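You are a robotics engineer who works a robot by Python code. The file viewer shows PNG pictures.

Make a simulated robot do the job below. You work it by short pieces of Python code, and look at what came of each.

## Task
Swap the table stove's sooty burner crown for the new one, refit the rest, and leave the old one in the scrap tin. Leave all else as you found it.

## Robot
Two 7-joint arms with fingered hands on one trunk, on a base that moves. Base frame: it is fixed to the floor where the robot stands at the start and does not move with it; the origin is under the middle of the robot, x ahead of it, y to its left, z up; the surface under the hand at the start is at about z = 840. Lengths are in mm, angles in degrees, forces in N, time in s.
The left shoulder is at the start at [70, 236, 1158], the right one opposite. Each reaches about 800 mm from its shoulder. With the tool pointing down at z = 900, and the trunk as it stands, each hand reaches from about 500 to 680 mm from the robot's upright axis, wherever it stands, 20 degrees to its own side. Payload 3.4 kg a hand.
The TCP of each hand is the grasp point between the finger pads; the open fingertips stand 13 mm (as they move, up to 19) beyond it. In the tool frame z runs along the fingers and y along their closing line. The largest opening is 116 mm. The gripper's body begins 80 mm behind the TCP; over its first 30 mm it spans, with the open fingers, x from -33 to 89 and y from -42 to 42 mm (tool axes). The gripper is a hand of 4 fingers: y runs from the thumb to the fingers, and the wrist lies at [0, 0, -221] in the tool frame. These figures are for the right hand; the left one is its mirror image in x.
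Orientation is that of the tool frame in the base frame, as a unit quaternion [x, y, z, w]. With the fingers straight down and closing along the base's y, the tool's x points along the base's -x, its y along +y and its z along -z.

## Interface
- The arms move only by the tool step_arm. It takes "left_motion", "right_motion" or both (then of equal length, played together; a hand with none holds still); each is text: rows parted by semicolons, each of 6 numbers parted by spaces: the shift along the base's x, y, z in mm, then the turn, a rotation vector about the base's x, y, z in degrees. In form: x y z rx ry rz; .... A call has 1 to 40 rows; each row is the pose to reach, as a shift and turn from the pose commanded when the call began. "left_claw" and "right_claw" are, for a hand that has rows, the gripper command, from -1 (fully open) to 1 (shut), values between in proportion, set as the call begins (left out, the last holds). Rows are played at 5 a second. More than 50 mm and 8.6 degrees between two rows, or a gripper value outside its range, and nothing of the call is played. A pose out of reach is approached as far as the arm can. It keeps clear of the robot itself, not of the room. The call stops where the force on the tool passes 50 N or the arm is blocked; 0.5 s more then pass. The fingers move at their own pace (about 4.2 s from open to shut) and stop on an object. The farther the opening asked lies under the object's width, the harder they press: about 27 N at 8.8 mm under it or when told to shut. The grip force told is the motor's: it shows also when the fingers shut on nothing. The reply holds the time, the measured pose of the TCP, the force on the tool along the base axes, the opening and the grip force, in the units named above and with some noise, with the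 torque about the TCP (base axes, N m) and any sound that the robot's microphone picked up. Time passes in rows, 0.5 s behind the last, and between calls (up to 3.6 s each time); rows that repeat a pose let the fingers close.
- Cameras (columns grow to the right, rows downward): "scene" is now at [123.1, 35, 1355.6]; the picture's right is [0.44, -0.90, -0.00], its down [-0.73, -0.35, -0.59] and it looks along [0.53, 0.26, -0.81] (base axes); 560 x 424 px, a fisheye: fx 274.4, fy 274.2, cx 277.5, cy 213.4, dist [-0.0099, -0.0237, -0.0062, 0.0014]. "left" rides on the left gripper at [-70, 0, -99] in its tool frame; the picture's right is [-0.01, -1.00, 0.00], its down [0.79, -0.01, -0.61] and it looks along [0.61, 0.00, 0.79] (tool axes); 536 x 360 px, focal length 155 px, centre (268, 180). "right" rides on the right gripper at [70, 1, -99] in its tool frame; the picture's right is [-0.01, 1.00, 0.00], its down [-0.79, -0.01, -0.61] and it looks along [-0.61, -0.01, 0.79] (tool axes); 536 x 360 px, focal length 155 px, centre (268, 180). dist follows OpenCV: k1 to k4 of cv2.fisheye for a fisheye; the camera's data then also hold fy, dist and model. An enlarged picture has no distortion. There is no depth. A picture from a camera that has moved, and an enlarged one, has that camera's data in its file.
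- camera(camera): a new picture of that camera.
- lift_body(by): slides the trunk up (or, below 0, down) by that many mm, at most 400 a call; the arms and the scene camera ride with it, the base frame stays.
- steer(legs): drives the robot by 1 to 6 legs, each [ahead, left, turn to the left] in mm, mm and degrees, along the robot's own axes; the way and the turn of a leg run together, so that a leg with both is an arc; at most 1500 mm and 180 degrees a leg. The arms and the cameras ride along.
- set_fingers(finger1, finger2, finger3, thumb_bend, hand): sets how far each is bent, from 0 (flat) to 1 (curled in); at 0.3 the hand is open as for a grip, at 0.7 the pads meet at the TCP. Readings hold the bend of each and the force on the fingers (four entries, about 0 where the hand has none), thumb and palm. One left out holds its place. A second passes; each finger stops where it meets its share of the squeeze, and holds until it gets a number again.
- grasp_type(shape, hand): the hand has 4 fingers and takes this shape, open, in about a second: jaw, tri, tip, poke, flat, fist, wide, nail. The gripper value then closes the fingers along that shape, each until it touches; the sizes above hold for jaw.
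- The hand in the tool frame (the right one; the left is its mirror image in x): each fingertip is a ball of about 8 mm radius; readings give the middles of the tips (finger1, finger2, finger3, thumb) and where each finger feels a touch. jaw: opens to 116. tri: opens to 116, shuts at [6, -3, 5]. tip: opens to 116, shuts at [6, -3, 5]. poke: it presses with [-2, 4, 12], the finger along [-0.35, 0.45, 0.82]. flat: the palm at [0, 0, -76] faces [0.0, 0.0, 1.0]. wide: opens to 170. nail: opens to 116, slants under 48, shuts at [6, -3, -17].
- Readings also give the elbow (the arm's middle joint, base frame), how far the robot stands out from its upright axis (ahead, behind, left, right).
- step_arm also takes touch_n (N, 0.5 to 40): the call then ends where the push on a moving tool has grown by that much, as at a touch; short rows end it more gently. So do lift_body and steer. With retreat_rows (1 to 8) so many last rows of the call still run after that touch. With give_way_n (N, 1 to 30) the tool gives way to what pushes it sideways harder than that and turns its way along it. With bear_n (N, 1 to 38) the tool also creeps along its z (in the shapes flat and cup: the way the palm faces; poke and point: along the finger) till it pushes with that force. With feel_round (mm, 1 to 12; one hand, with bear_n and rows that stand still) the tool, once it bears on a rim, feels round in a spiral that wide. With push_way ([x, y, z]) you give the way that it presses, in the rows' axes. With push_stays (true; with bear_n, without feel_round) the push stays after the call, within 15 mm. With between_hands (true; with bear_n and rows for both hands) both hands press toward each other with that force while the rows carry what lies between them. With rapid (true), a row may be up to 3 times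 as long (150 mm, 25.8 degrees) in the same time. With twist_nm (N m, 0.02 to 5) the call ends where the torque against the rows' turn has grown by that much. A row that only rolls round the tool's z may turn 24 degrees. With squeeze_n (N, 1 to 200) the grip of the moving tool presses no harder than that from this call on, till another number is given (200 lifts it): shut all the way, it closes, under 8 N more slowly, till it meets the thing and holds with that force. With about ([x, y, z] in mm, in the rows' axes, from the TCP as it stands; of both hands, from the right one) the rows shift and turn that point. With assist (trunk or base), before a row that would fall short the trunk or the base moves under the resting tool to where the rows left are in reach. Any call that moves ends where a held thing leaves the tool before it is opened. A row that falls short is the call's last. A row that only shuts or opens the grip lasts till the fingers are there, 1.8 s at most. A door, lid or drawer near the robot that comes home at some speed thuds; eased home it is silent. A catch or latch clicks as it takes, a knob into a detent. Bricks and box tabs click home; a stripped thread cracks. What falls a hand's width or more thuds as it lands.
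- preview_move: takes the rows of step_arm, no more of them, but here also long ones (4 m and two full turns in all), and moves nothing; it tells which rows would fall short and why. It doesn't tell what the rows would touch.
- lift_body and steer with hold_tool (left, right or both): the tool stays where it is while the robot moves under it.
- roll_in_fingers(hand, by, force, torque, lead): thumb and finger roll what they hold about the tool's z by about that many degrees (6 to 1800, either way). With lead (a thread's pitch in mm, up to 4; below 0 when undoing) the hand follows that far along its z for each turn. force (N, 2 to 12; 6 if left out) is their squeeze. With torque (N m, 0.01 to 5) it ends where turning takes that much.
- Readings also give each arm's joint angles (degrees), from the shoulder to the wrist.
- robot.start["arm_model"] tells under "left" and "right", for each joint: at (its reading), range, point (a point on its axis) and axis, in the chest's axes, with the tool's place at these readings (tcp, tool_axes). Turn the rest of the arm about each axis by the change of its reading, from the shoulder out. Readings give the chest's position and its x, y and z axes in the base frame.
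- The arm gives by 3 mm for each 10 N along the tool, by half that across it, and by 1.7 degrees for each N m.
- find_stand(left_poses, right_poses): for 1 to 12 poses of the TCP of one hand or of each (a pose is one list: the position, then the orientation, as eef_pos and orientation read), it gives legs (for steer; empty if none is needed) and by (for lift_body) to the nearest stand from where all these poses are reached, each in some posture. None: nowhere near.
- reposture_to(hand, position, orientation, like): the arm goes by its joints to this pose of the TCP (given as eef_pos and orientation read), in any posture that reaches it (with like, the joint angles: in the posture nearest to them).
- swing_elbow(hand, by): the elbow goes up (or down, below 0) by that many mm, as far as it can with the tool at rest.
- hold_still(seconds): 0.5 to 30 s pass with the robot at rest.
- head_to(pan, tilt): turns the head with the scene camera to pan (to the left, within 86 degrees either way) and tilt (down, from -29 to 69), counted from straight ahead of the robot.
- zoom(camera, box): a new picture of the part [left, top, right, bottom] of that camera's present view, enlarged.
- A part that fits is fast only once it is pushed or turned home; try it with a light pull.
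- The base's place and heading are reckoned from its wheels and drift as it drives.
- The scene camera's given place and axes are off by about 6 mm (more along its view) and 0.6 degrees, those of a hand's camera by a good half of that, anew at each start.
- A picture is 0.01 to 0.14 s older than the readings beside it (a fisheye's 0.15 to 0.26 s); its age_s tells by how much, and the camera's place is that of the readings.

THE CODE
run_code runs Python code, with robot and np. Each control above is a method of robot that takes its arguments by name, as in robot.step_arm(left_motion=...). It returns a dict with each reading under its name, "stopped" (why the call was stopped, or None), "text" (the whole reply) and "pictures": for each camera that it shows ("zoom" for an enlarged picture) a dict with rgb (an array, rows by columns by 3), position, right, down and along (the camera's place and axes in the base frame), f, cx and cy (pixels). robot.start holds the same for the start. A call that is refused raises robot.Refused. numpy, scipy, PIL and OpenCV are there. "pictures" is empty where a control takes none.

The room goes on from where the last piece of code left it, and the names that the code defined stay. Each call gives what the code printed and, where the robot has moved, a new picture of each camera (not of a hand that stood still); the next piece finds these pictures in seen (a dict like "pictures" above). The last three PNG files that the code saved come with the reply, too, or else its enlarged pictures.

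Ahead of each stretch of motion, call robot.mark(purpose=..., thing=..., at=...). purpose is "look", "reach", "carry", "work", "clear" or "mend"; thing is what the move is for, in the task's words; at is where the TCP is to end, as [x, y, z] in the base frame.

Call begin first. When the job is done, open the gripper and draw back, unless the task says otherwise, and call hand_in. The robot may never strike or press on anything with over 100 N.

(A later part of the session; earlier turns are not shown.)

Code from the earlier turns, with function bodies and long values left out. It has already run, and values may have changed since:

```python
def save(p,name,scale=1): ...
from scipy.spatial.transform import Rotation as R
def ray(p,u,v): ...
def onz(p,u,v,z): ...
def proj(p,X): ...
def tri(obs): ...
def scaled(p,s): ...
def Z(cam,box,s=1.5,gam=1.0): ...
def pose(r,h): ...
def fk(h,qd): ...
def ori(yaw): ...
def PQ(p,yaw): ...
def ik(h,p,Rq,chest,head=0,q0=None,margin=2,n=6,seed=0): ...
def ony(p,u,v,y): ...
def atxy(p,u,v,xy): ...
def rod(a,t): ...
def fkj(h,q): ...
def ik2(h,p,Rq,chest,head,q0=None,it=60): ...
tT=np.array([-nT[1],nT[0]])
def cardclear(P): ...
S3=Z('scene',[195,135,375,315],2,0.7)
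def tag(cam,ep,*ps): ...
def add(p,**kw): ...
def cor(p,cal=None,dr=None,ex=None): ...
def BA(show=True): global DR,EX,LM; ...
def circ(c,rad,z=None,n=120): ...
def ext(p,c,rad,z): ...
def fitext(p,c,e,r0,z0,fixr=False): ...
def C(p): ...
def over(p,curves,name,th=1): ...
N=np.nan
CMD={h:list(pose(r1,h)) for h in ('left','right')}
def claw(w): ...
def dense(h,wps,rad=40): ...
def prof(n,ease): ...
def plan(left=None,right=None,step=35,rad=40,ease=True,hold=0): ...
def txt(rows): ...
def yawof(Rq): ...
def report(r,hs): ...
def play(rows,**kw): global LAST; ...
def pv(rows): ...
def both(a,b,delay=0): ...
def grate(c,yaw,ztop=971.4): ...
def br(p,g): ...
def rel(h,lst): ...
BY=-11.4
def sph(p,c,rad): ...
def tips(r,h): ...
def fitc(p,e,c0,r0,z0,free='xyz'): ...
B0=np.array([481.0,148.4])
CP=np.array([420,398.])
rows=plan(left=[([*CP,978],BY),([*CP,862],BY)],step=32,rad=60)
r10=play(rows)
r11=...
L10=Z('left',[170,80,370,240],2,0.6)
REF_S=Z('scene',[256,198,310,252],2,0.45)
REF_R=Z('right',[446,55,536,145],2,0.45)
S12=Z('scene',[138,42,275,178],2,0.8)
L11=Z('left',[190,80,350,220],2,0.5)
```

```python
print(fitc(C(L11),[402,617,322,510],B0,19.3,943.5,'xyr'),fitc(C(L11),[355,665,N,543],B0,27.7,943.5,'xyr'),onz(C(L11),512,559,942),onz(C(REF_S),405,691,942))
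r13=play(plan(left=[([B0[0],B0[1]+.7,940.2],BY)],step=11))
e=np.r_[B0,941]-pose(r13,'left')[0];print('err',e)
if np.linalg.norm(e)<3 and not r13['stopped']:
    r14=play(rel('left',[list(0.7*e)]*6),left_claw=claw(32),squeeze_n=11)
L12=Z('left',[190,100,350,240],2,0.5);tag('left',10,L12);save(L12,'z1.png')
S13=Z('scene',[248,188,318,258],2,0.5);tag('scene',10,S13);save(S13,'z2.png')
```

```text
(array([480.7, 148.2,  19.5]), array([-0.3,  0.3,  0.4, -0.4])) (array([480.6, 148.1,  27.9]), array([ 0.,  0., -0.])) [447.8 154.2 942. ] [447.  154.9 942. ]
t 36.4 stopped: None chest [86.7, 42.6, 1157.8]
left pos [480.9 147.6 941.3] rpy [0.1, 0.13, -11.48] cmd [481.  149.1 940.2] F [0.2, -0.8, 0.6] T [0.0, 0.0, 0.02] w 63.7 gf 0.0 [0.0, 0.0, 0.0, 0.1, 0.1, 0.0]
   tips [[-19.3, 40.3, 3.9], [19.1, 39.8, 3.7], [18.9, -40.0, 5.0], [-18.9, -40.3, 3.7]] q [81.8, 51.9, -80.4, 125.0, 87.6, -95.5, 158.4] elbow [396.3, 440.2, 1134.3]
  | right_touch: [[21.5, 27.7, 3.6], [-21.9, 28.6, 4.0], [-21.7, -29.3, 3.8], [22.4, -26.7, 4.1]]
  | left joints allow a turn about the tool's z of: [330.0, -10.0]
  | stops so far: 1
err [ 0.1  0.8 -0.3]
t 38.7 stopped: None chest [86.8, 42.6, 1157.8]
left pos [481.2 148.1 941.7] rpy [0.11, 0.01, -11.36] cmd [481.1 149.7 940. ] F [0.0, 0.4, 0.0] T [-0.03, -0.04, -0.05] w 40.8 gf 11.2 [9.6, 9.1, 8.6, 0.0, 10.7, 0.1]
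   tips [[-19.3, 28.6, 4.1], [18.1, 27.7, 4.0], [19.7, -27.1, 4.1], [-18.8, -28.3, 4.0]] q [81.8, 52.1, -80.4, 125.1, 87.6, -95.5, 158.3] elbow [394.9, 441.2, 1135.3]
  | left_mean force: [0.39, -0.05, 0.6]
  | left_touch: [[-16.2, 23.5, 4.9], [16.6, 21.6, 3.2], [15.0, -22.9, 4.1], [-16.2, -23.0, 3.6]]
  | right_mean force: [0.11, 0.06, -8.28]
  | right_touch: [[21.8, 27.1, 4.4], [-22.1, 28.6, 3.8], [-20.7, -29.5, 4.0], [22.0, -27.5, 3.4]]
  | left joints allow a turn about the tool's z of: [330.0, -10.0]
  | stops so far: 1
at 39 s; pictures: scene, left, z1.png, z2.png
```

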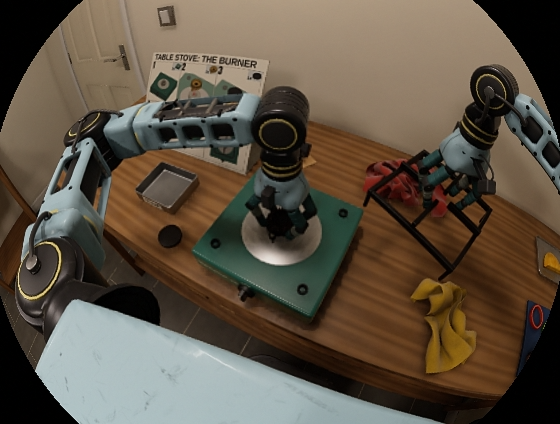

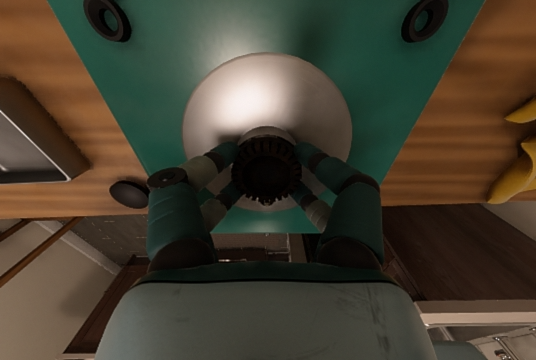

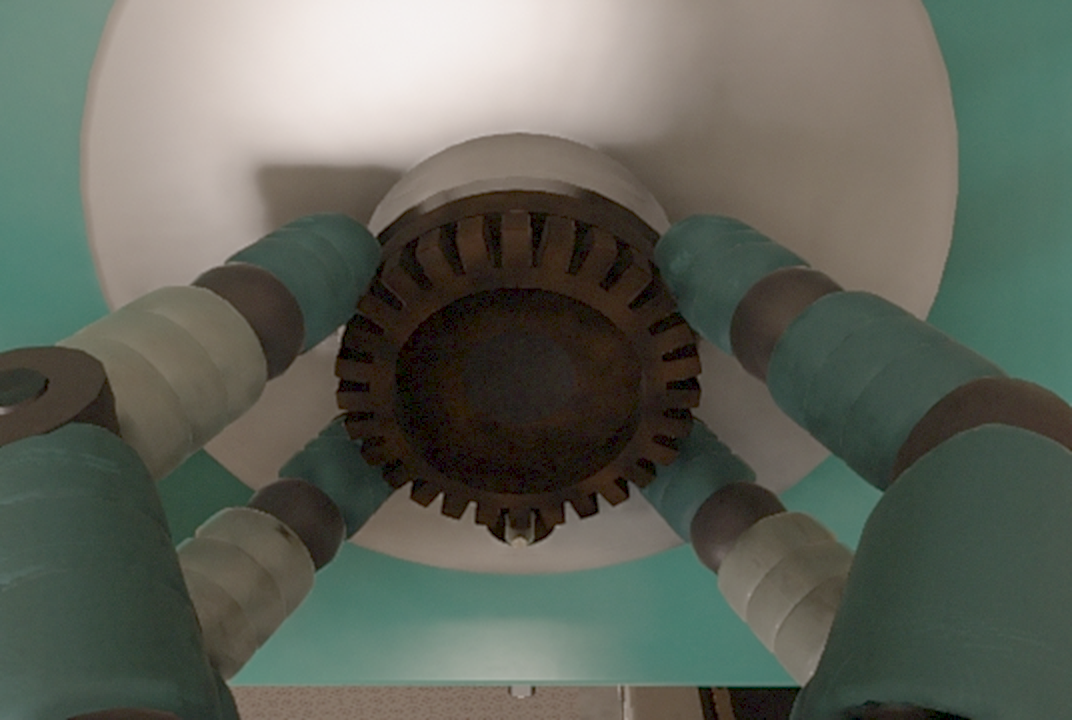

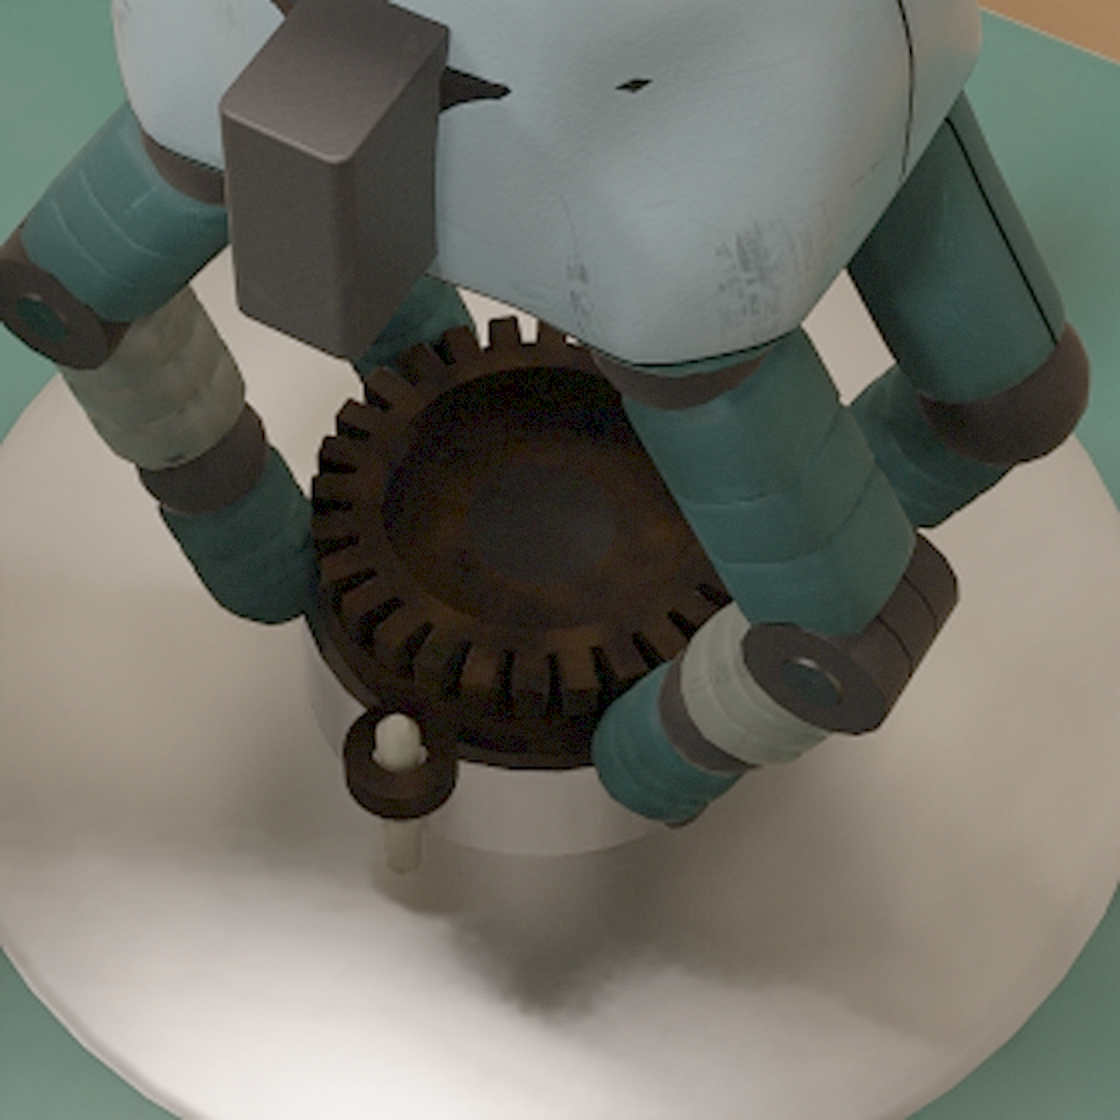

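```python
GRASP_O=pose(r14,'left');GRASP_Oc=[CMD['left'][0].copy(),CMD['left'][1]]
robot.mark(purpose='carry',thing='sooty burner crown',at=[541,482,869])
r15=play(rel('left',[[0,0,z] for z in (2,5,10,17,26,35,40)]))
L13=Z('left',[190,100,350,240],2,0.5);tag('left',11,L13);save(L13,'z1.png')
S14=Z('scene',[248,182,318,252],2,0.5);tag('scene',10,S14);save(S14,'z2.png')
S15=Z('scene',[125,150,210,255],2,0.7);tag('scene',10,S15);save(S15,'z3.png')
```

```text
t 40.7 stopped: None chest [86.9, 42.3, 1154.2]
left pos [482.  149.  980.7] rpy [0.1, 0.13, -11.48] cmd [481.1 149.7 980. ] F [0.4, 0.2, -1.8] T [0.02, -0.02, 0.02] w 40.4 gf 11.2 [9.4, 9.1, 8.6, 0.0, 9.9, 0.0]
   tips [[-19.3, 28.6, 4.1], [18.1, 27.7, 4.0], [19.7, -27.1, 4.1], [-18.8, -28.3, 4.0]] q [88.5, 51.6, -78.8, 124.1, 94.8, -98.9, 158.7] elbow [397.8, 439.6, 1155.4]
  | left_touch: [[-16.7, 23.8, 4.3], [15.8, 22.6, 4.7], [15.1, -23.2, 3.3], [-15.8, -23.7, 4.2]]
  | right_touch: [[22.0, 26.6, 3.8], [-22.6, 28.1, 4.0], [-21.6, -29.0, 4.3], [21.6, -26.8, 3.8]]
  | left joints allow a turn about the tool's z of: [330.0, -10.0]
  | stops so far: 1
at 41 s; pictures: scene, left, z1.png, z2.png, z3.png
```

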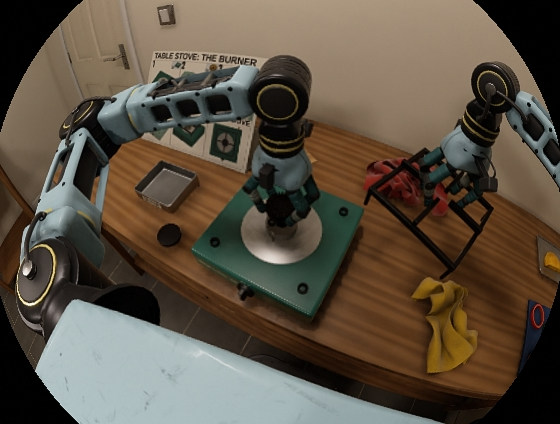

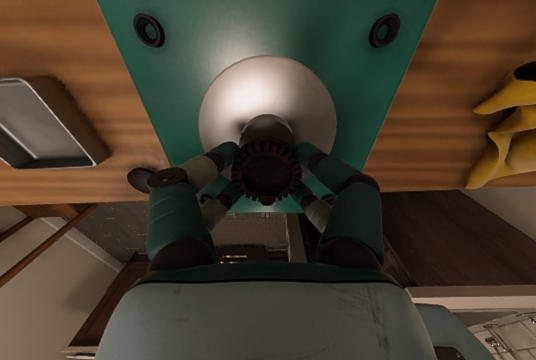

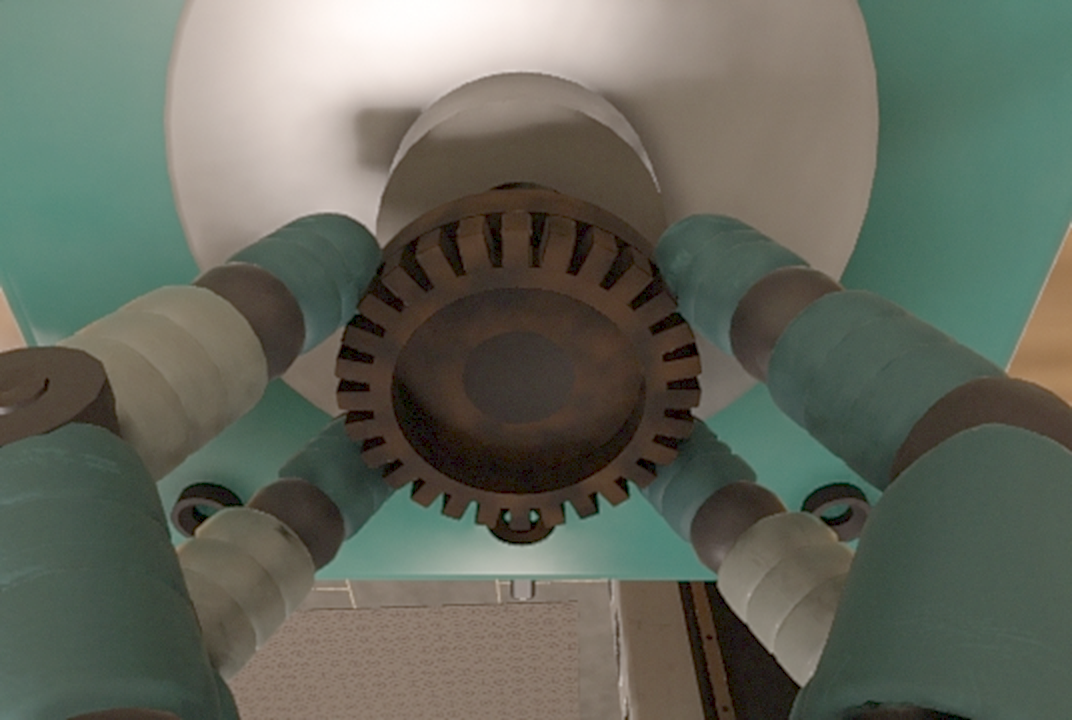

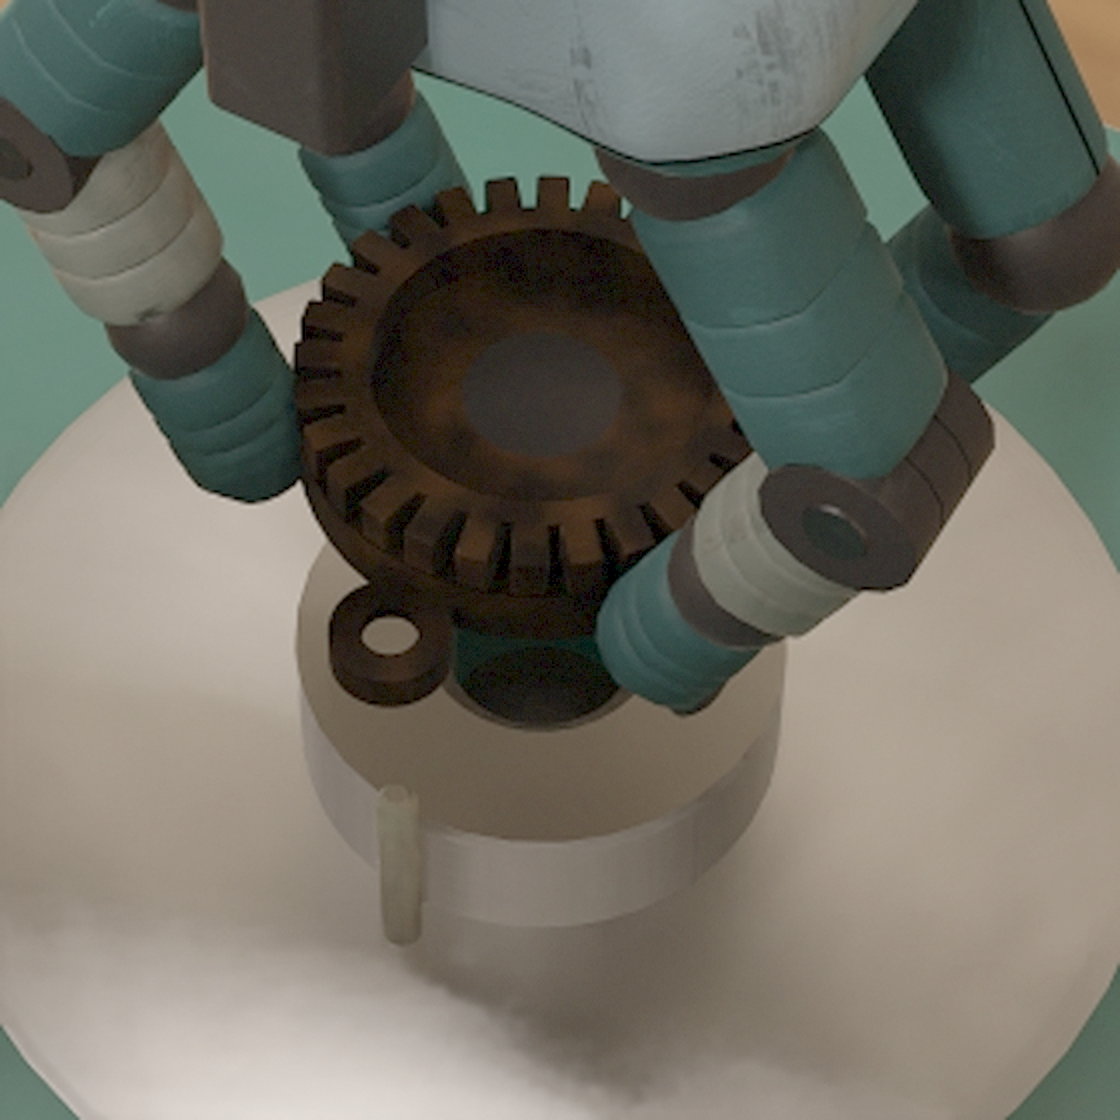

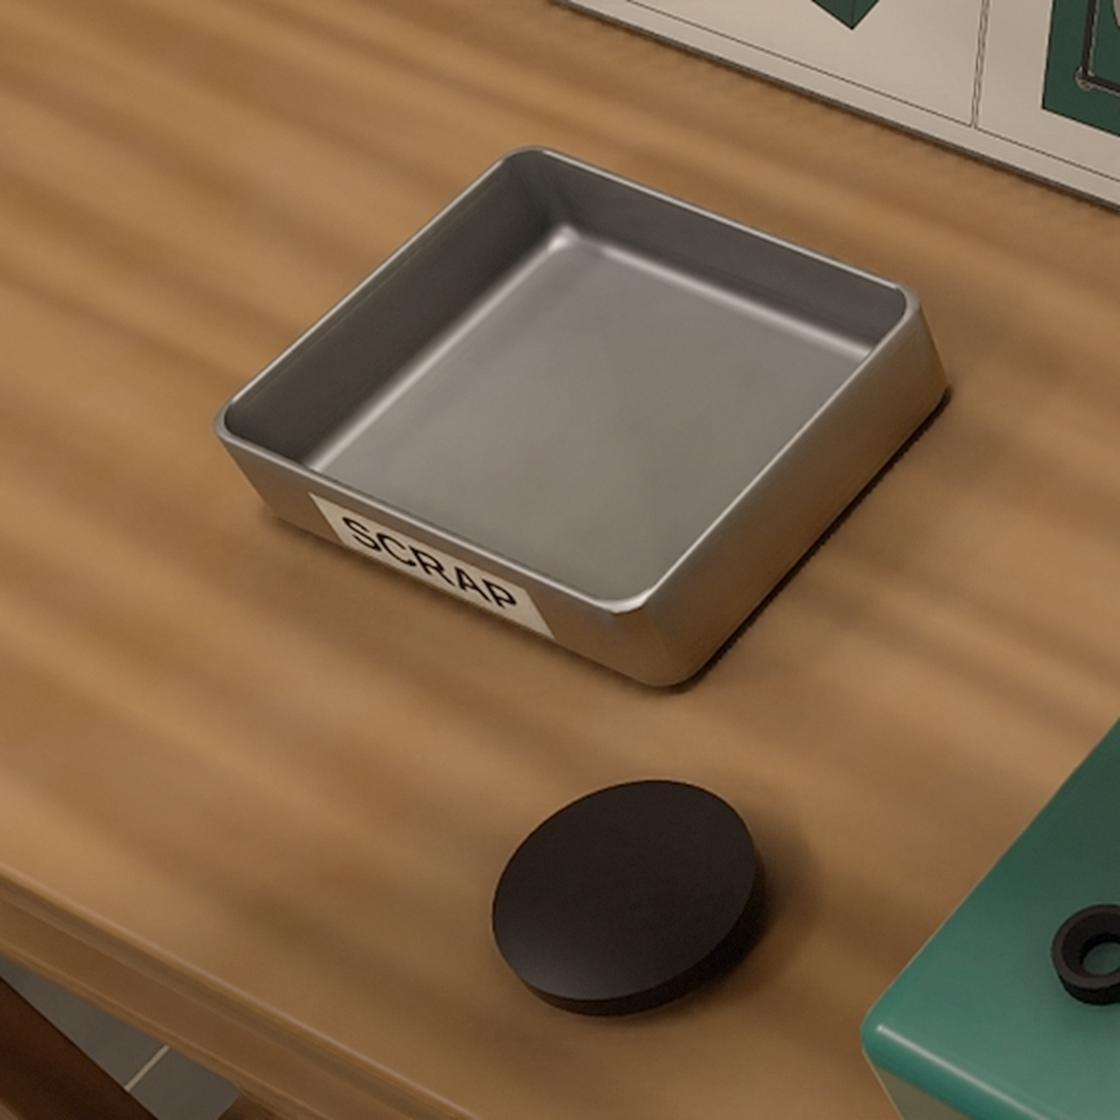

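```python
TC=np.array([onz(C(S15),u,v,875) for u,v in [(222,428),(530,150),(912,295),(630,606)]]);print(TC,TC.mean(0))
TP=TC.mean(0)[:2]+[4,-1]
rows=plan(left=[([*TP,985],BY),([*TP,880],BY)],step=35,rad=60);pv(rows)
r16=play(rows)
if not r16['stopped']:
    r17=play(rel('left',[[0,0,-z] for z in (3,6,9,12,14,16,18,20,22,24)]),touch_n=2.5)
L14=Z('left',[110,30,426,242],2,0.6);tag('left',12,L14);save(L14,'z1.png')
BASE_S=Z('scene',[256,198,310,252],2,0.7);tag('scene',12,BASE_S);save(BASE_S,'z2.png')
S16=Z('scene',[272,130,318,176],2,0.8);tag('scene',12,S16); save(S16,'z3.png')
```

```text
[[492.4 551.7 875. ]
 [604.2 537.1 875. ]
 [588.1 410.1 875. ]
 [475.8 422.9 875. ]] [540.1 480.4 875. ]
every row is in reach
left fingertips at the last pose, as now bent (base frame): [[568.0, 502.0, 877.0], [531.0, 509.0, 877.0], [520.0, 456.0, 877.0], [557.0, 448.0, 877.0]]
t 45.3 stopped: None chest [87.8, 44.1, 1154.2]
left pos [542.7 479.6 879.5] rpy [0.0, 0.0, -11.36] cmd [544.1 479.4 880. ] F [-0.5, -0.3, -2.1] T [0.0, -0.01, -0.01] w 40.6 gf 11.1 [9.3, 9.5, 8.8, 0.0, 10.4, 0.0]
   tips [[-19.3, 28.6, 4.1], [18.1, 27.7, 4.0], [19.7, -27.1, 4.1], [-18.8, -28.3, 4.0]] q [71.0, 90.2, -79.8, 99.3, 88.5, -81.3, 95.1] elbow [245.4, 535.0, 1149.2]
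  | left_touch: [[-15.6, 23.9, 3.9], [16.0, 21.8, 3.9], [15.3, -22.6, 3.9], [-15.9, -22.8, 3.5]]
  | right_touch: [[21.9, 26.4, 4.1], [-22.3, 27.5, 3.3], [-22.5, -29.5, 4.0], [22.3, -27.5, 3.8]]
  | left joints allow a turn about the tool's z of: [260.0, -70.0]
  | stops so far: 1
t 47.0 stopped: stopped in row 6 (left hand): the force on the tool changed by as much as was asked; the commanded pose now lies on the row's line, as far along as the tool got chest [87.7, 44.1, 1154.1]
left pos [545.1 478.1 869.2] rpy [-0.01, 0.11, -11.48] cmd [545.1 478.1 869.2] F [-0.2, 0.3, -0.5] T [0.0, -0.03, 0.02] w 40.6 gf 11.1 [10.2, 10.0, 9.2, 0.0, 11.7, 0.1]
   tips [[-19.3, 28.6, 4.1], [18.1, 27.7, 4.0], [19.7, -27.1, 4.1], [-18.9, -26.2, 3.6]] q [69.9, 89.6, -80.3, 98.8, 88.1, -79.6, 95.2] elbow [249.2, 536.5, 1144.3]
  | left_touch: [[-16.7, 22.5, 4.3], [16.2, 23.0, 3.3], [15.8, -24.0, 4.4], [-15.9, -22.5, 3.1]]
  | right_touch: [[21.8, 27.1, 3.9], [-21.9, 27.6, 3.4], [-22.7, -28.7, 3.9], [22.1, -26.9, 3.9]]
  | left joints allow a turn about the tool's z of: [260.0, -70.0]
  | stops so far: 1
  | stopped in row 6 (left hand): the force on the tool changed by as much as was asked; the commanded pose now lies on the row's line, as far along as the tool got
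at 47 s; pictures: scene, left, z1.png, z2.png, z3.png
```

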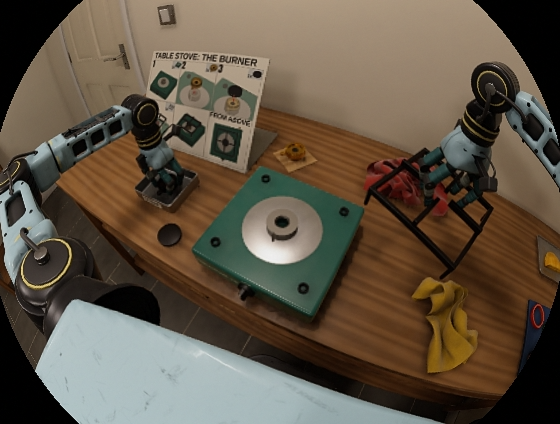

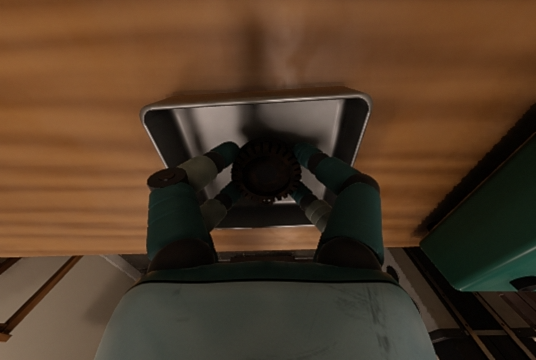

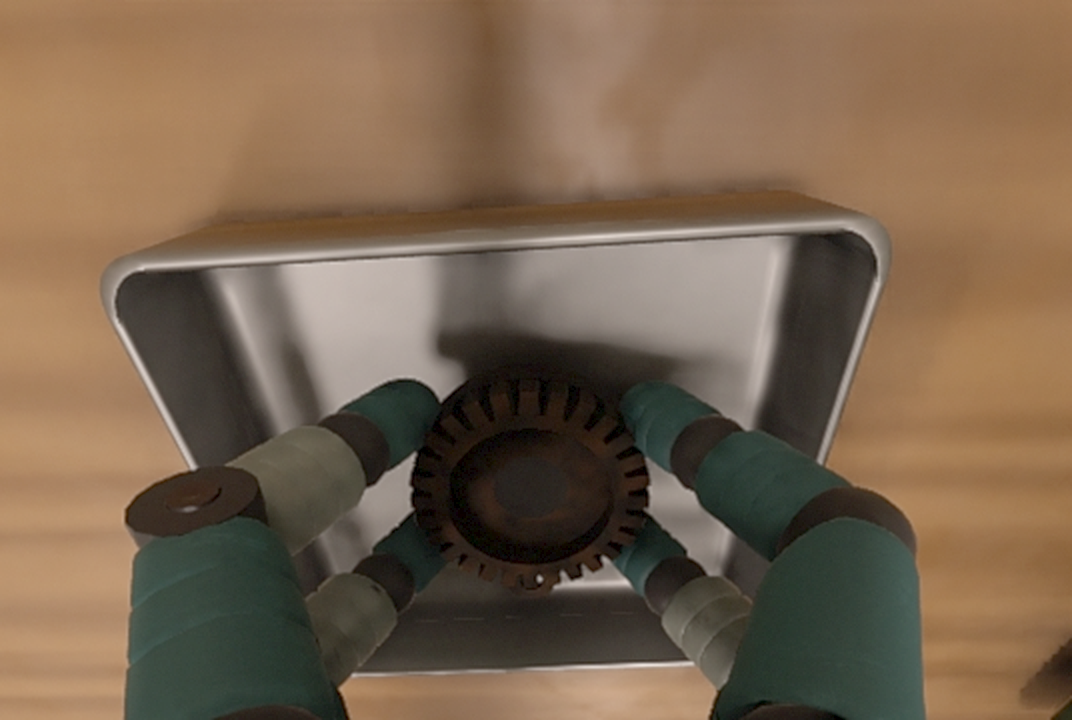

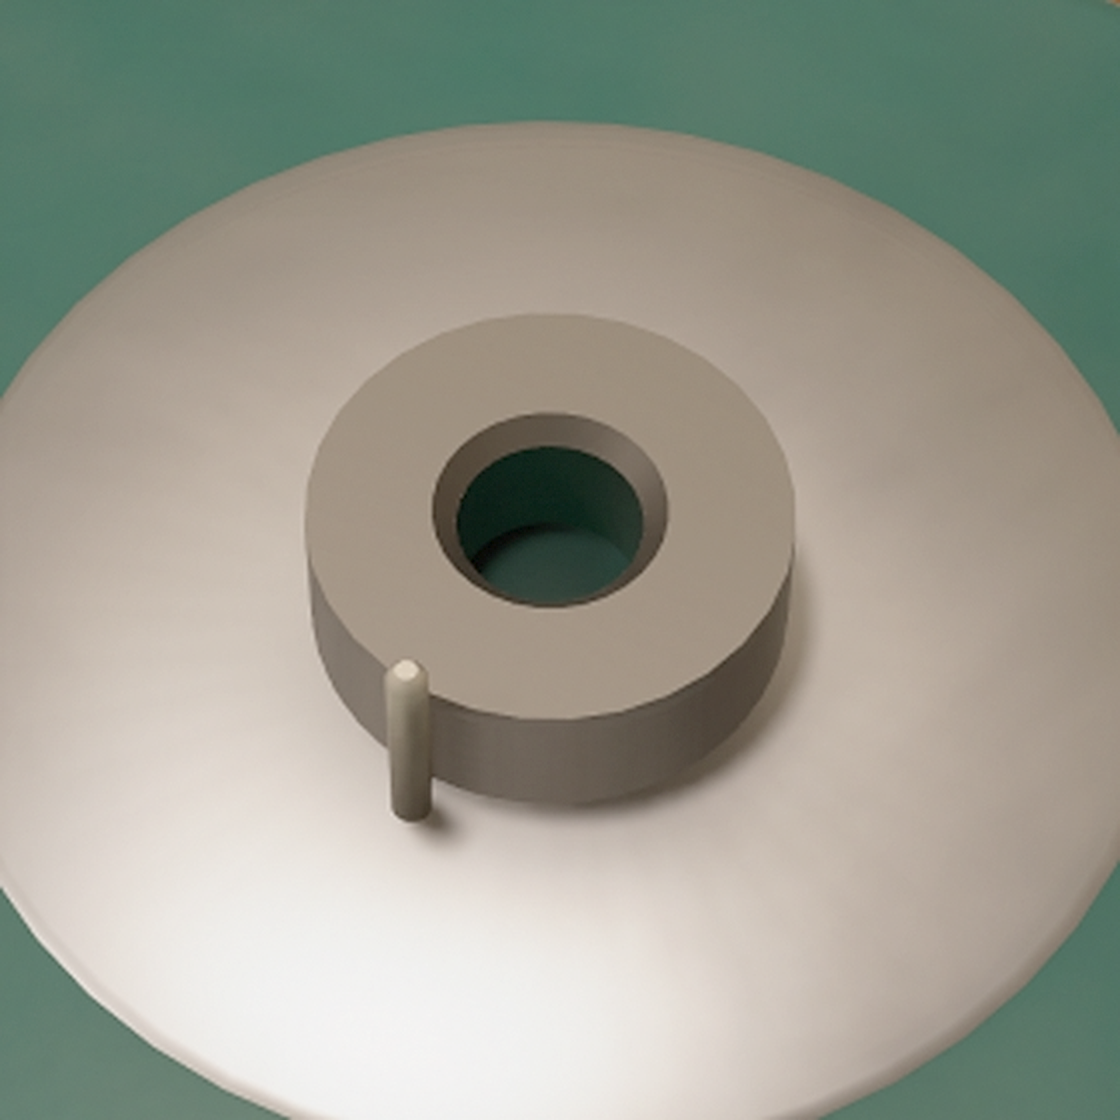

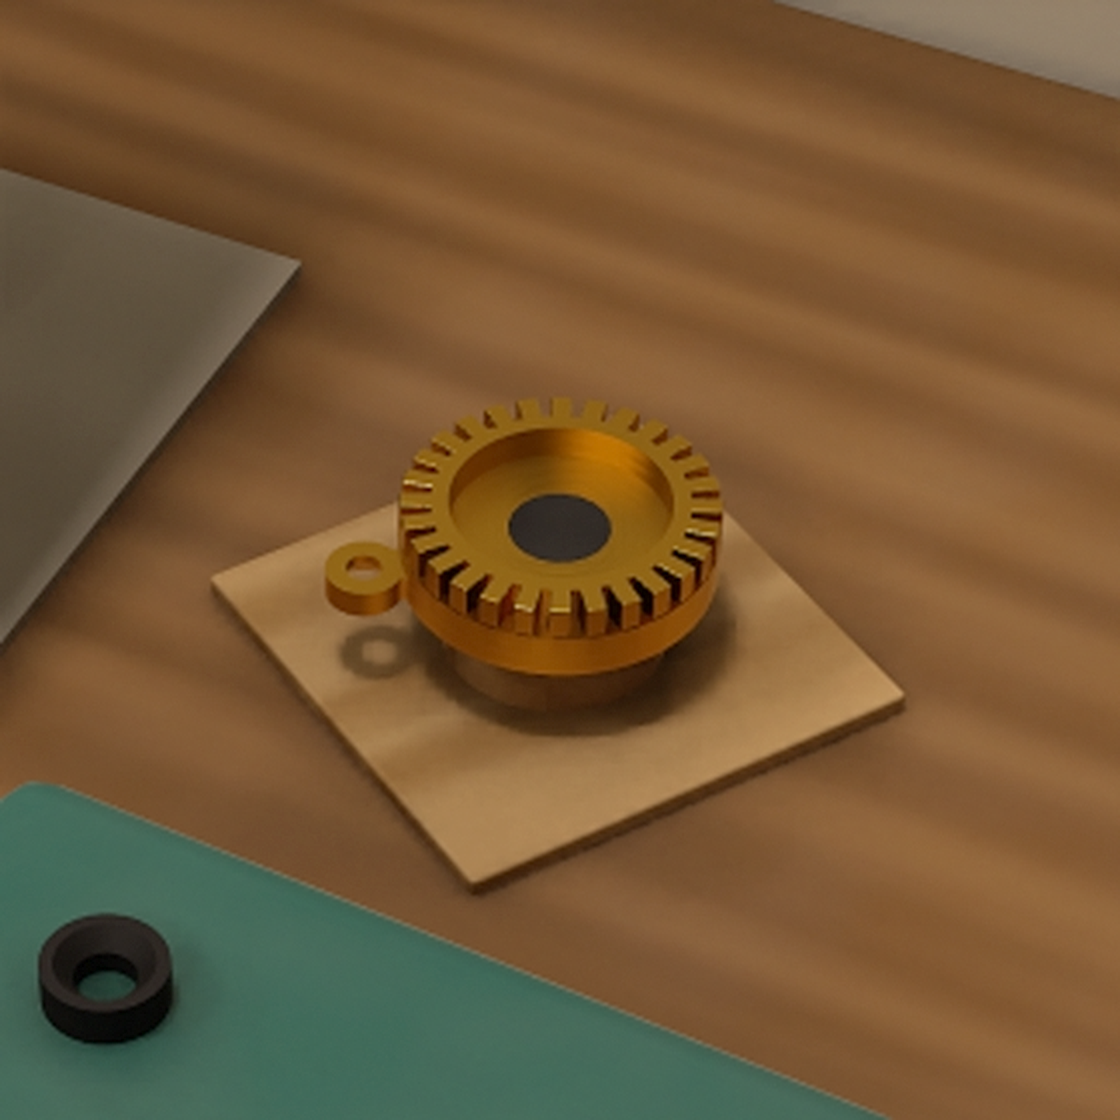

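```python
cb=onz(C(S3),328,260,843);ct=LM['cardTR'];print(cb,ct)
cardpts=np.array([cb*(1-s)+ct*s+np.r_[tT,0]*w for s in np.linspace(0,1,60) for w in np.linspace(0,370,60)])
HS=np.array([[-72,0,-105,22],[-72,0,-130,20],[0,15,-100,36],[0,-15,-100,36],[0,0,-150,40],[0,0,-180,45],[0,0,-221,56],[45,0,-90,18],[45,0,-120,18]]+[[sx*19,sy*y,z,r_] for sx in (1,-1) for sy in (1,-1) for y,z,r_ in ((56,-42,16),(48,-18,12),(40,5,9))],float)
def clear(rows,h='left'):
    out=[]
    for rw in rows[h]:
        P=CMD[h][0]+rw[:3]+(R.from_rotvec(np.radians(rw[3:]))*CMD[h][1]).apply(HS[:,:3])
        d=np.linalg.norm(P[:,None]-cardpts[None],axis=2).min(1)-HS[:,3];out.append((int(d.min()),int(d.argmin())))
    return out
cN=onz(C(S16),560,527,867.5);lN=onz(C(S16),364,565,865);print(cN,lN,np.degrees(np.arctan2(*(lN-cN)[[1,0]])))
N0=np.array([754.6,201.2]);NY=-59.8
rows=plan(left=[([545,478,965],BY),([590,215,965],-48),([*N0,935],NY),([*N0,898],NY)],step=35,rad=[50,90,25]);print(len(rows['left']),clear(rows));pv(rows)
rw2=plan(left=[([545,478,965],BY),([590,215,965],-48),([*N0,935],NY),([*N0,870],NY)],step=35,rad=[50,90,25]);print(clear(rw2)[-4:]);pv(rw2)
```

```text
[652.5 304.7 843. ] [ 801.2  284.8 1103.2]
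[754.6 201.1 867.5] [737.4 231.1 865. ] 119.79040647110916
18 [(98, 0), (107, 0), (120, 0), (132, 0), (128, 17), (117, 17), (106, 17), (94, 17), (83, 17), (72, 17), (65, 15), (56, 15), (33, 9), (24, 9), (40, 9), (36, 7), (35, 7), (35, 7)]
every row is in reach
left fingertips at the last pose, as now bent (base frame): [[787.0, 200.0, 894.0], [767.0, 232.0, 894.0], [721.0, 205.0, 894.0], [740.0, 172.0, 894.0]]
[(36, 7), (35, 7), (35, 8), (35, 8)]
every row is in reach
left fingertips at the last pose, as now bent (base frame): [[787.0, 200.0, 866.0], [767.0, 232.0, 866.0], [721.0, 205.0, 866.0], [740.0, 172.0, 866.0]]
at 47 s; pictures: scene
```

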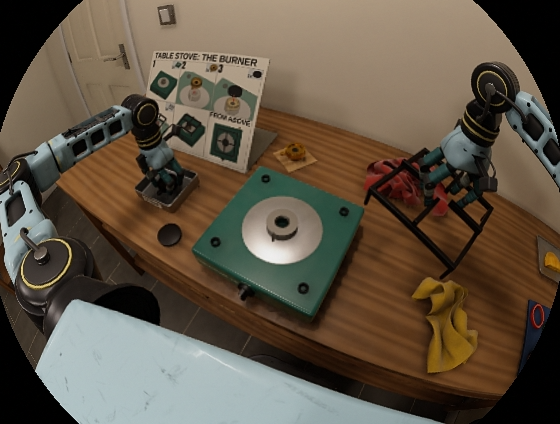

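```python
robot.mark(purpose='clear',thing='sooty burner crown',at=[545,478,930])
play(rel('left',[[0,0,0.0]]),left_claw=claw(62))
robot.mark(purpose='reach',thing='new burner crown',at=[755,201,871])
rows=plan(left=[([545,478,968],BY),([592,188,968],-48),([*N0,935],NY),([*N0,898],NY)],step=35,rad=[50,90,25]);print(clear(rows))
r18=play(rows)
L15=Z('left',[190,80,350,220],2,0.7);tag('left',13,L15);save(L15,'z1.png')
S17=Z('scene',[230,20,350,180],2,0.8);tag('scene',13,S17); save(S17,'z2.png')
S18=Z('scene',[125,150,210,255],2,0.7);save(S18,'z3.png')
```

```text
t 48.7 stopped: None chest [87.6, 44.0, 1154.2]
left pos [544.6 478.1 869. ] rpy [0.0, 0.0, -11.36] cmd [545.1 478.1 869.2] F [-0.9, -0.7, 0.0] T [0.0, 0.01, 0.01] w 61.0 gf 0.1 [0.0, 0.1, 0.1, 0.1, 0.1, 0.0]
   tips [[-19.1, 39.5, 3.9], [18.8, 39.3, 4.0], [19.1, -39.2, 4.5], [-19.0, -38.7, 4.3]] q [69.8, 89.7, -80.4, 98.9, 88.1, -79.6, 95.2] elbow [249.2, 536.5, 1144.3]
  | left_mean force: [0.18, 0.14, -0.22]
  | right_mean force: [0.18, -0.07, -8.06]
  | right_touch: [[22.0, 27.0, 4.2], [-22.0, 28.0, 3.8], [-22.3, -28.9, 3.8], [22.1, -26.9, 4.9]]
  | left joints allow a turn about the tool's z of: [260.0, -70.0]
  | stops so far: 1
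[(98, 0), (106, 0), (119, 0), (133, 0), (132, 17), (122, 17), (111, 17), (100, 17), (89, 17), (80, 17), (80, 17), (76, 15), (64, 9), (44, 9), (33, 9), (43, 9), (36, 7), (35, 7), (35, 7)]
t 54.1 stopped: None chest [87.8, 42.7, 1154.9]
left pos [752.2 201.3 896.7] rpy [0.04, 0.16, -59.59] cmd [754.6 201.2 898. ] F [0.1, -0.5, 0.6] T [-0.01, -0.03, -0.01] w 61.0 gf 0.1 [0.1, 0.0, 0.0, 0.0, 0.0, 0.1]
   tips [[-19.1, 39.5, 3.9], [18.8, 39.3, 4.0], [19.1, -39.2, 4.5], [-19.0, -38.7, 4.3]] q [83.1, 16.9, -76.8, 31.8, 76.9, -90.1, 52.0] elbow [456.3, 287.4, 1128.7]
  | right_touch: [[21.9, 27.0, 4.1], [-21.8, 27.9, 3.6], [-21.9, -29.2, 3.6], [22.7, -26.5, 3.8]]
  | left joints allow a turn about the tool's z of: [220.0, -120.0]
  | stops so far: 1
at 54 s; pictures: scene, left, z1.png, z2.png, z3.png
```

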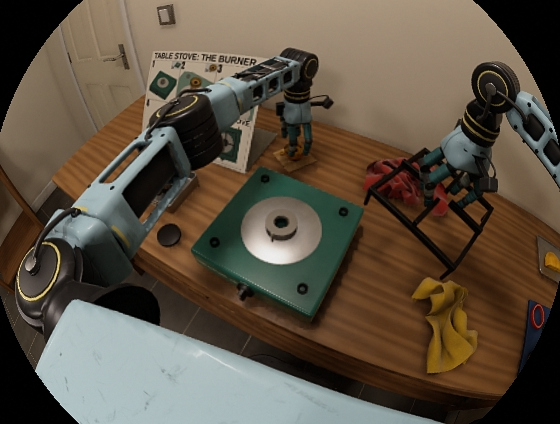

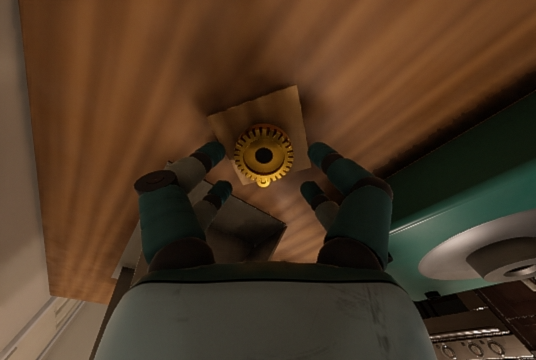

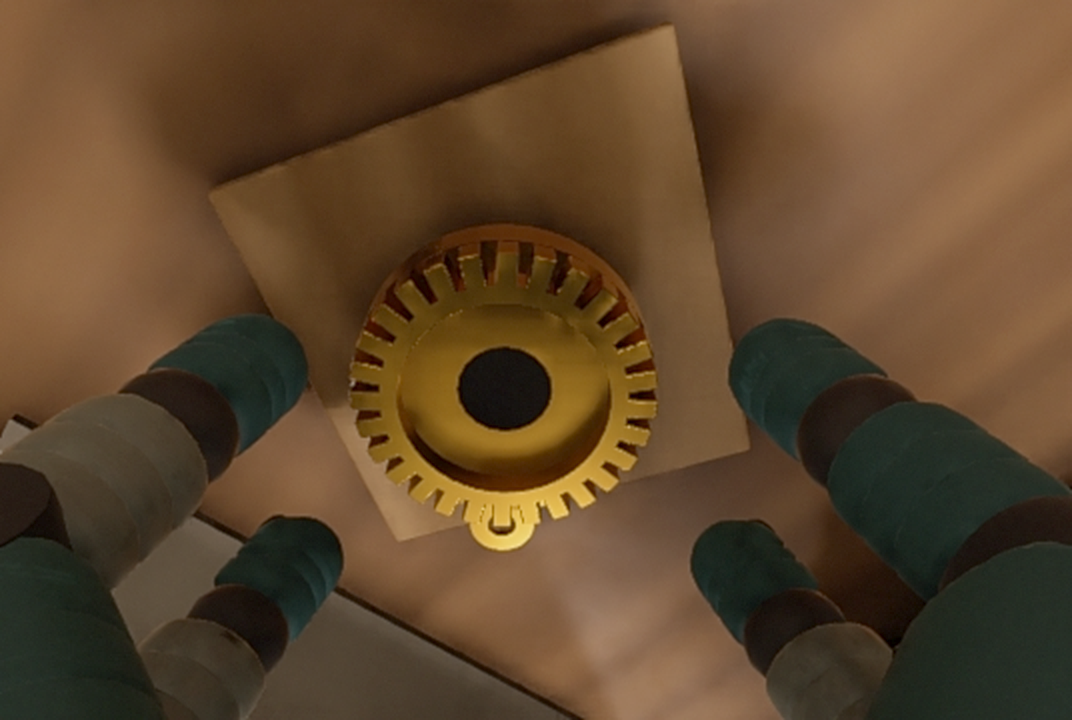

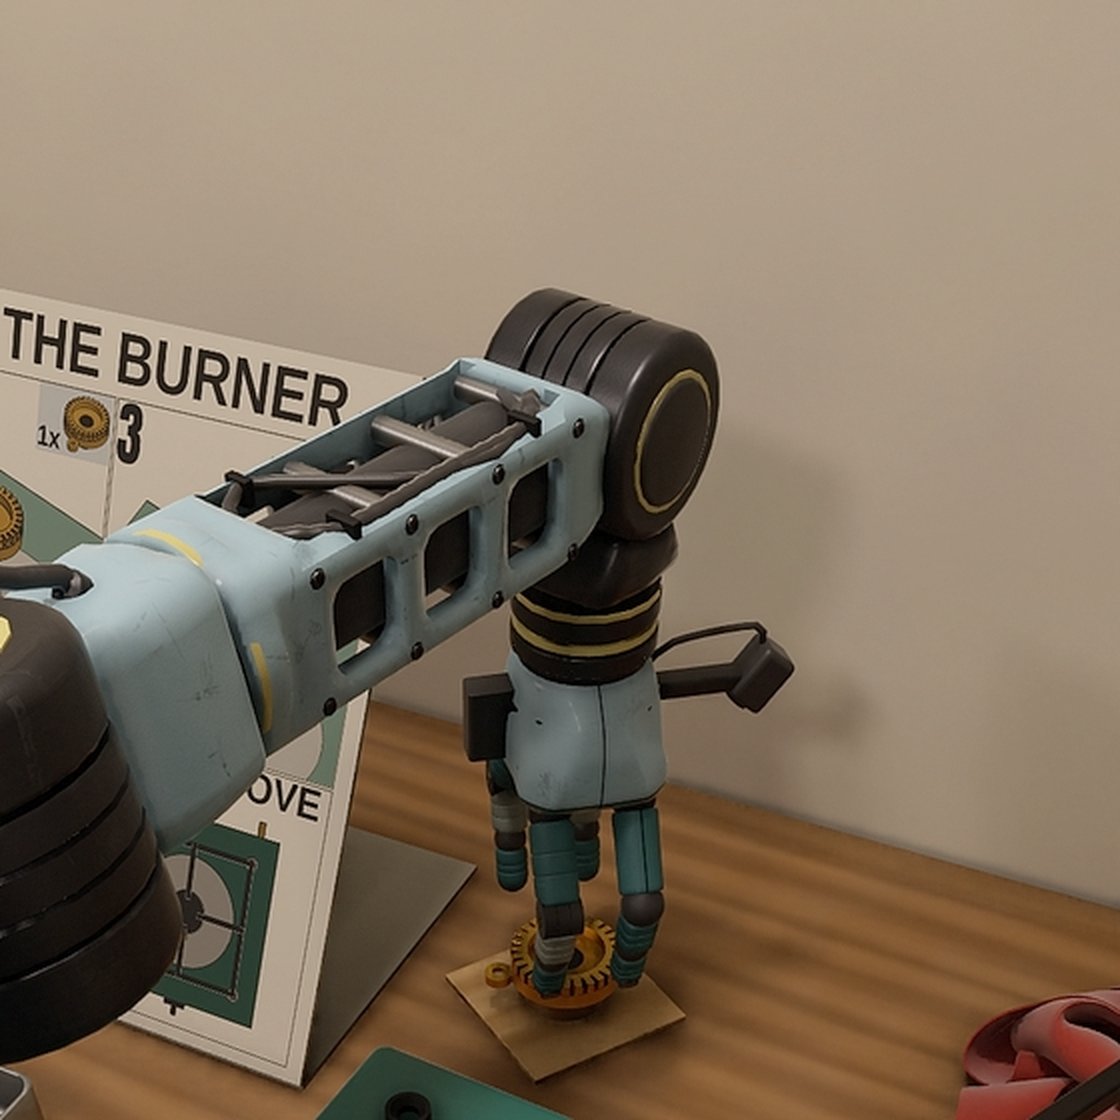

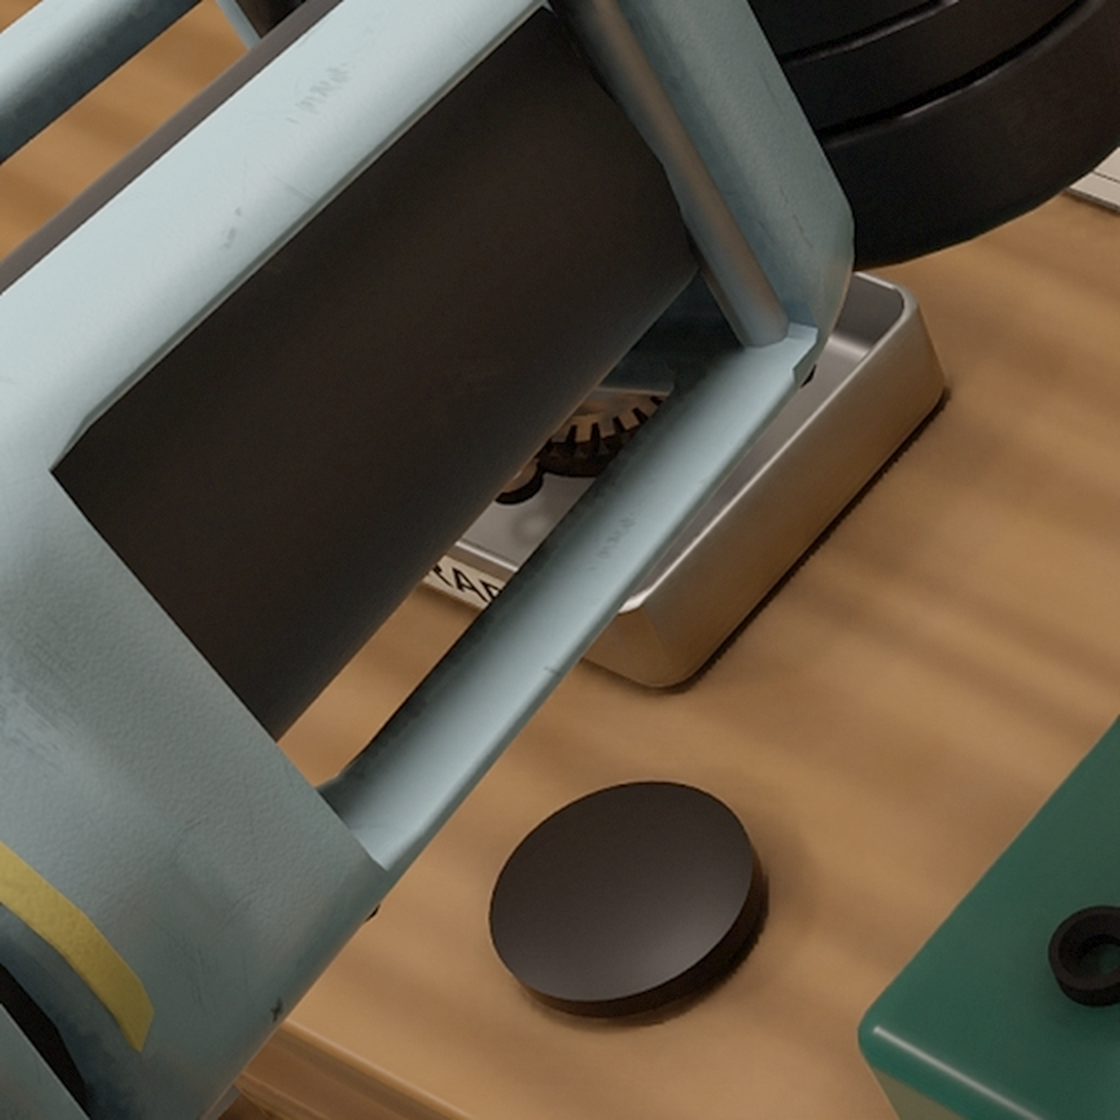

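```python
p=C(L15)
print('new',fitc(p,[398,611,303,491],N0,19.3,873.3,'xyr'),fitc(p,[350,658,N,N],N0,27.7,873.3,'xy'))
print('new xyz',fitc(p,[398,611,303,491],N0,19.5,873.3),'old xyz',fitc(C(L11),[402,617,322,510],B0,19.5,943.5))
print(tri([(p,505,388),(C(S16),560,527)]),tri([(p,502,523),(C(S16),364,565)]),tri([(p,672,25),(C(S16),904,697)]),tri([(p,749,449),(C(S16),473,885)]))
c=onz(p,505,388,867.5);l=onz(p,502,523,865);print(c,l,np.degrees(np.arctan2(*(l-c)[[1,0]])))
def intool(r,X,h='left'):
    p_,q_=pose(r,h);return q_.inv().apply(np.array(X)-p_)
x,_=fitc(C(L13),[392,646,287,494],B0,19.5,982.5);print('old in hand',intool(r15,x),intool(r15,onz(C(L13),521,517,x[2]-8.3)))
```

```text
new (array([756.3, 201.1,  19.1]), array([-0.1,  0.1,  0.1, -0.1])) (array([755.1, 203.1]), array([-0., -0.]))
new xyz (array([755.5, 202.5, 870.4]), array([-0.1,  0.1,  0.1, -0.1])) old xyz (array([480.6, 148.2, 943.3]), array([-0.3,  0.3,  0.4, -0.4]))
(array([756.1, 201.5, 866.2]), [0.0, 0.0]) (array([739.3, 231.7, 863.2]), [0.1, 0.1]) (array([760.2, 138.8, 841.4]), [0.3, 0.3]) (array([692.6, 197.2, 841.4]), [0.4, 0.4])
[756.4 200.9 867.5] [740.  230.3 865. ] 119.08492658965557
old in hand [ 0.6 -0.7 -1.6] [33.9 -1.3  6.8]
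at 54 s; pictures: none, as the robot has not moved
```

```python
N0=np.array([755.9,201.8]);NY=-61.9
r19=play(plan(left=[([N0[0]+1.2,N0[1],870.2],NY)],step=11))
e=np.r_[N0,869.8]-pose(r19,'left')[0];print('err',e)
if np.linalg.norm(e)<3 and not r19['stopped']:
    r20=play(rel('left',[list(0.7*e)]*5),left_claw=claw(32),squeeze_n=11)
L16=Z('left',[190,100,350,240],2,0.7);tag('left',14,L16);save(L16,'z1.png')
```

```text
t 55.5 stopped: None chest [87.9, 42.4, 1154.9]
left pos [755.9 200.6 867.8] rpy [-0.04, -0.16, -61.44] cmd [757.1 201.8 870.2] F [-0.4, -0.1, 0.4] T [0.01, -0.04, -0.02] w 61.0 gf 0.0 [0.1, 0.0, 0.1, 0.0, 0.0, 0.0]
   tips [[-19.1, 39.5, 3.9], [18.8, 39.3, 4.0], [19.1, -39.2, 4.5], [-19.0, -38.7, 4.3]] q [81.0, 13.5, -76.5, 24.9, 76.2, -86.4, 46.6] elbow [454.9, 266.4, 1122.9]
  | right_touch: [[22.3, 25.3, 4.1], [-21.9, 28.1, 3.6], [-22.0, -29.0, 4.2], [21.1, -26.2, 3.6]]
  | left joints allow a turn about the tool's z of: [210.0, -120.0]
  | stops so far: 1
err [0.  1.2 2. ]
t 58.1 stopped: None chest [88.1, 42.6, 1154.9]
left pos [756.9 203.7 871. ] rpy [0.02, -0.26, -61.34] cmd [757.1 202.6 871.6] F [1.2, 0.4, 0.3] T [0.0, 0.01, -0.01] w 41.2 gf 10.8 [8.9, 8.9, 8.8, 0.0, 8.5, 0.0]
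   tips [[-18.7, 28.3, 4.1], [18.8, 27.6, 4.1], [19.1, -27.3, 3.7], [-19.2, -26.6, 3.7]] q [81.0, 14.0, -76.5, 25.7, 76.2, -86.6, 46.9] elbow [456.5, 275.1, 1117.0]
  | left_mean force: [-0.08, -0.11, -0.01]
  | left_touch: [[-15.7, 22.9, 4.0], [16.4, 22.6, 5.0], [16.7, -23.5, 3.4], [-17.3, -21.2, 3.7]]
  | right_mean force: [0.03, 0.1, -8.04]
  | right_touch: [[21.8, 27.3, 4.3], [-21.8, 28.1, 4.5], [-22.3, -29.5, 3.6], [22.1, -27.1, 5.0]]
  | left joints allow a turn about the tool's z of: [220.0, -120.0]
  | stops so far: 1
at 58 s; pictures: scene, left, z1.png
```

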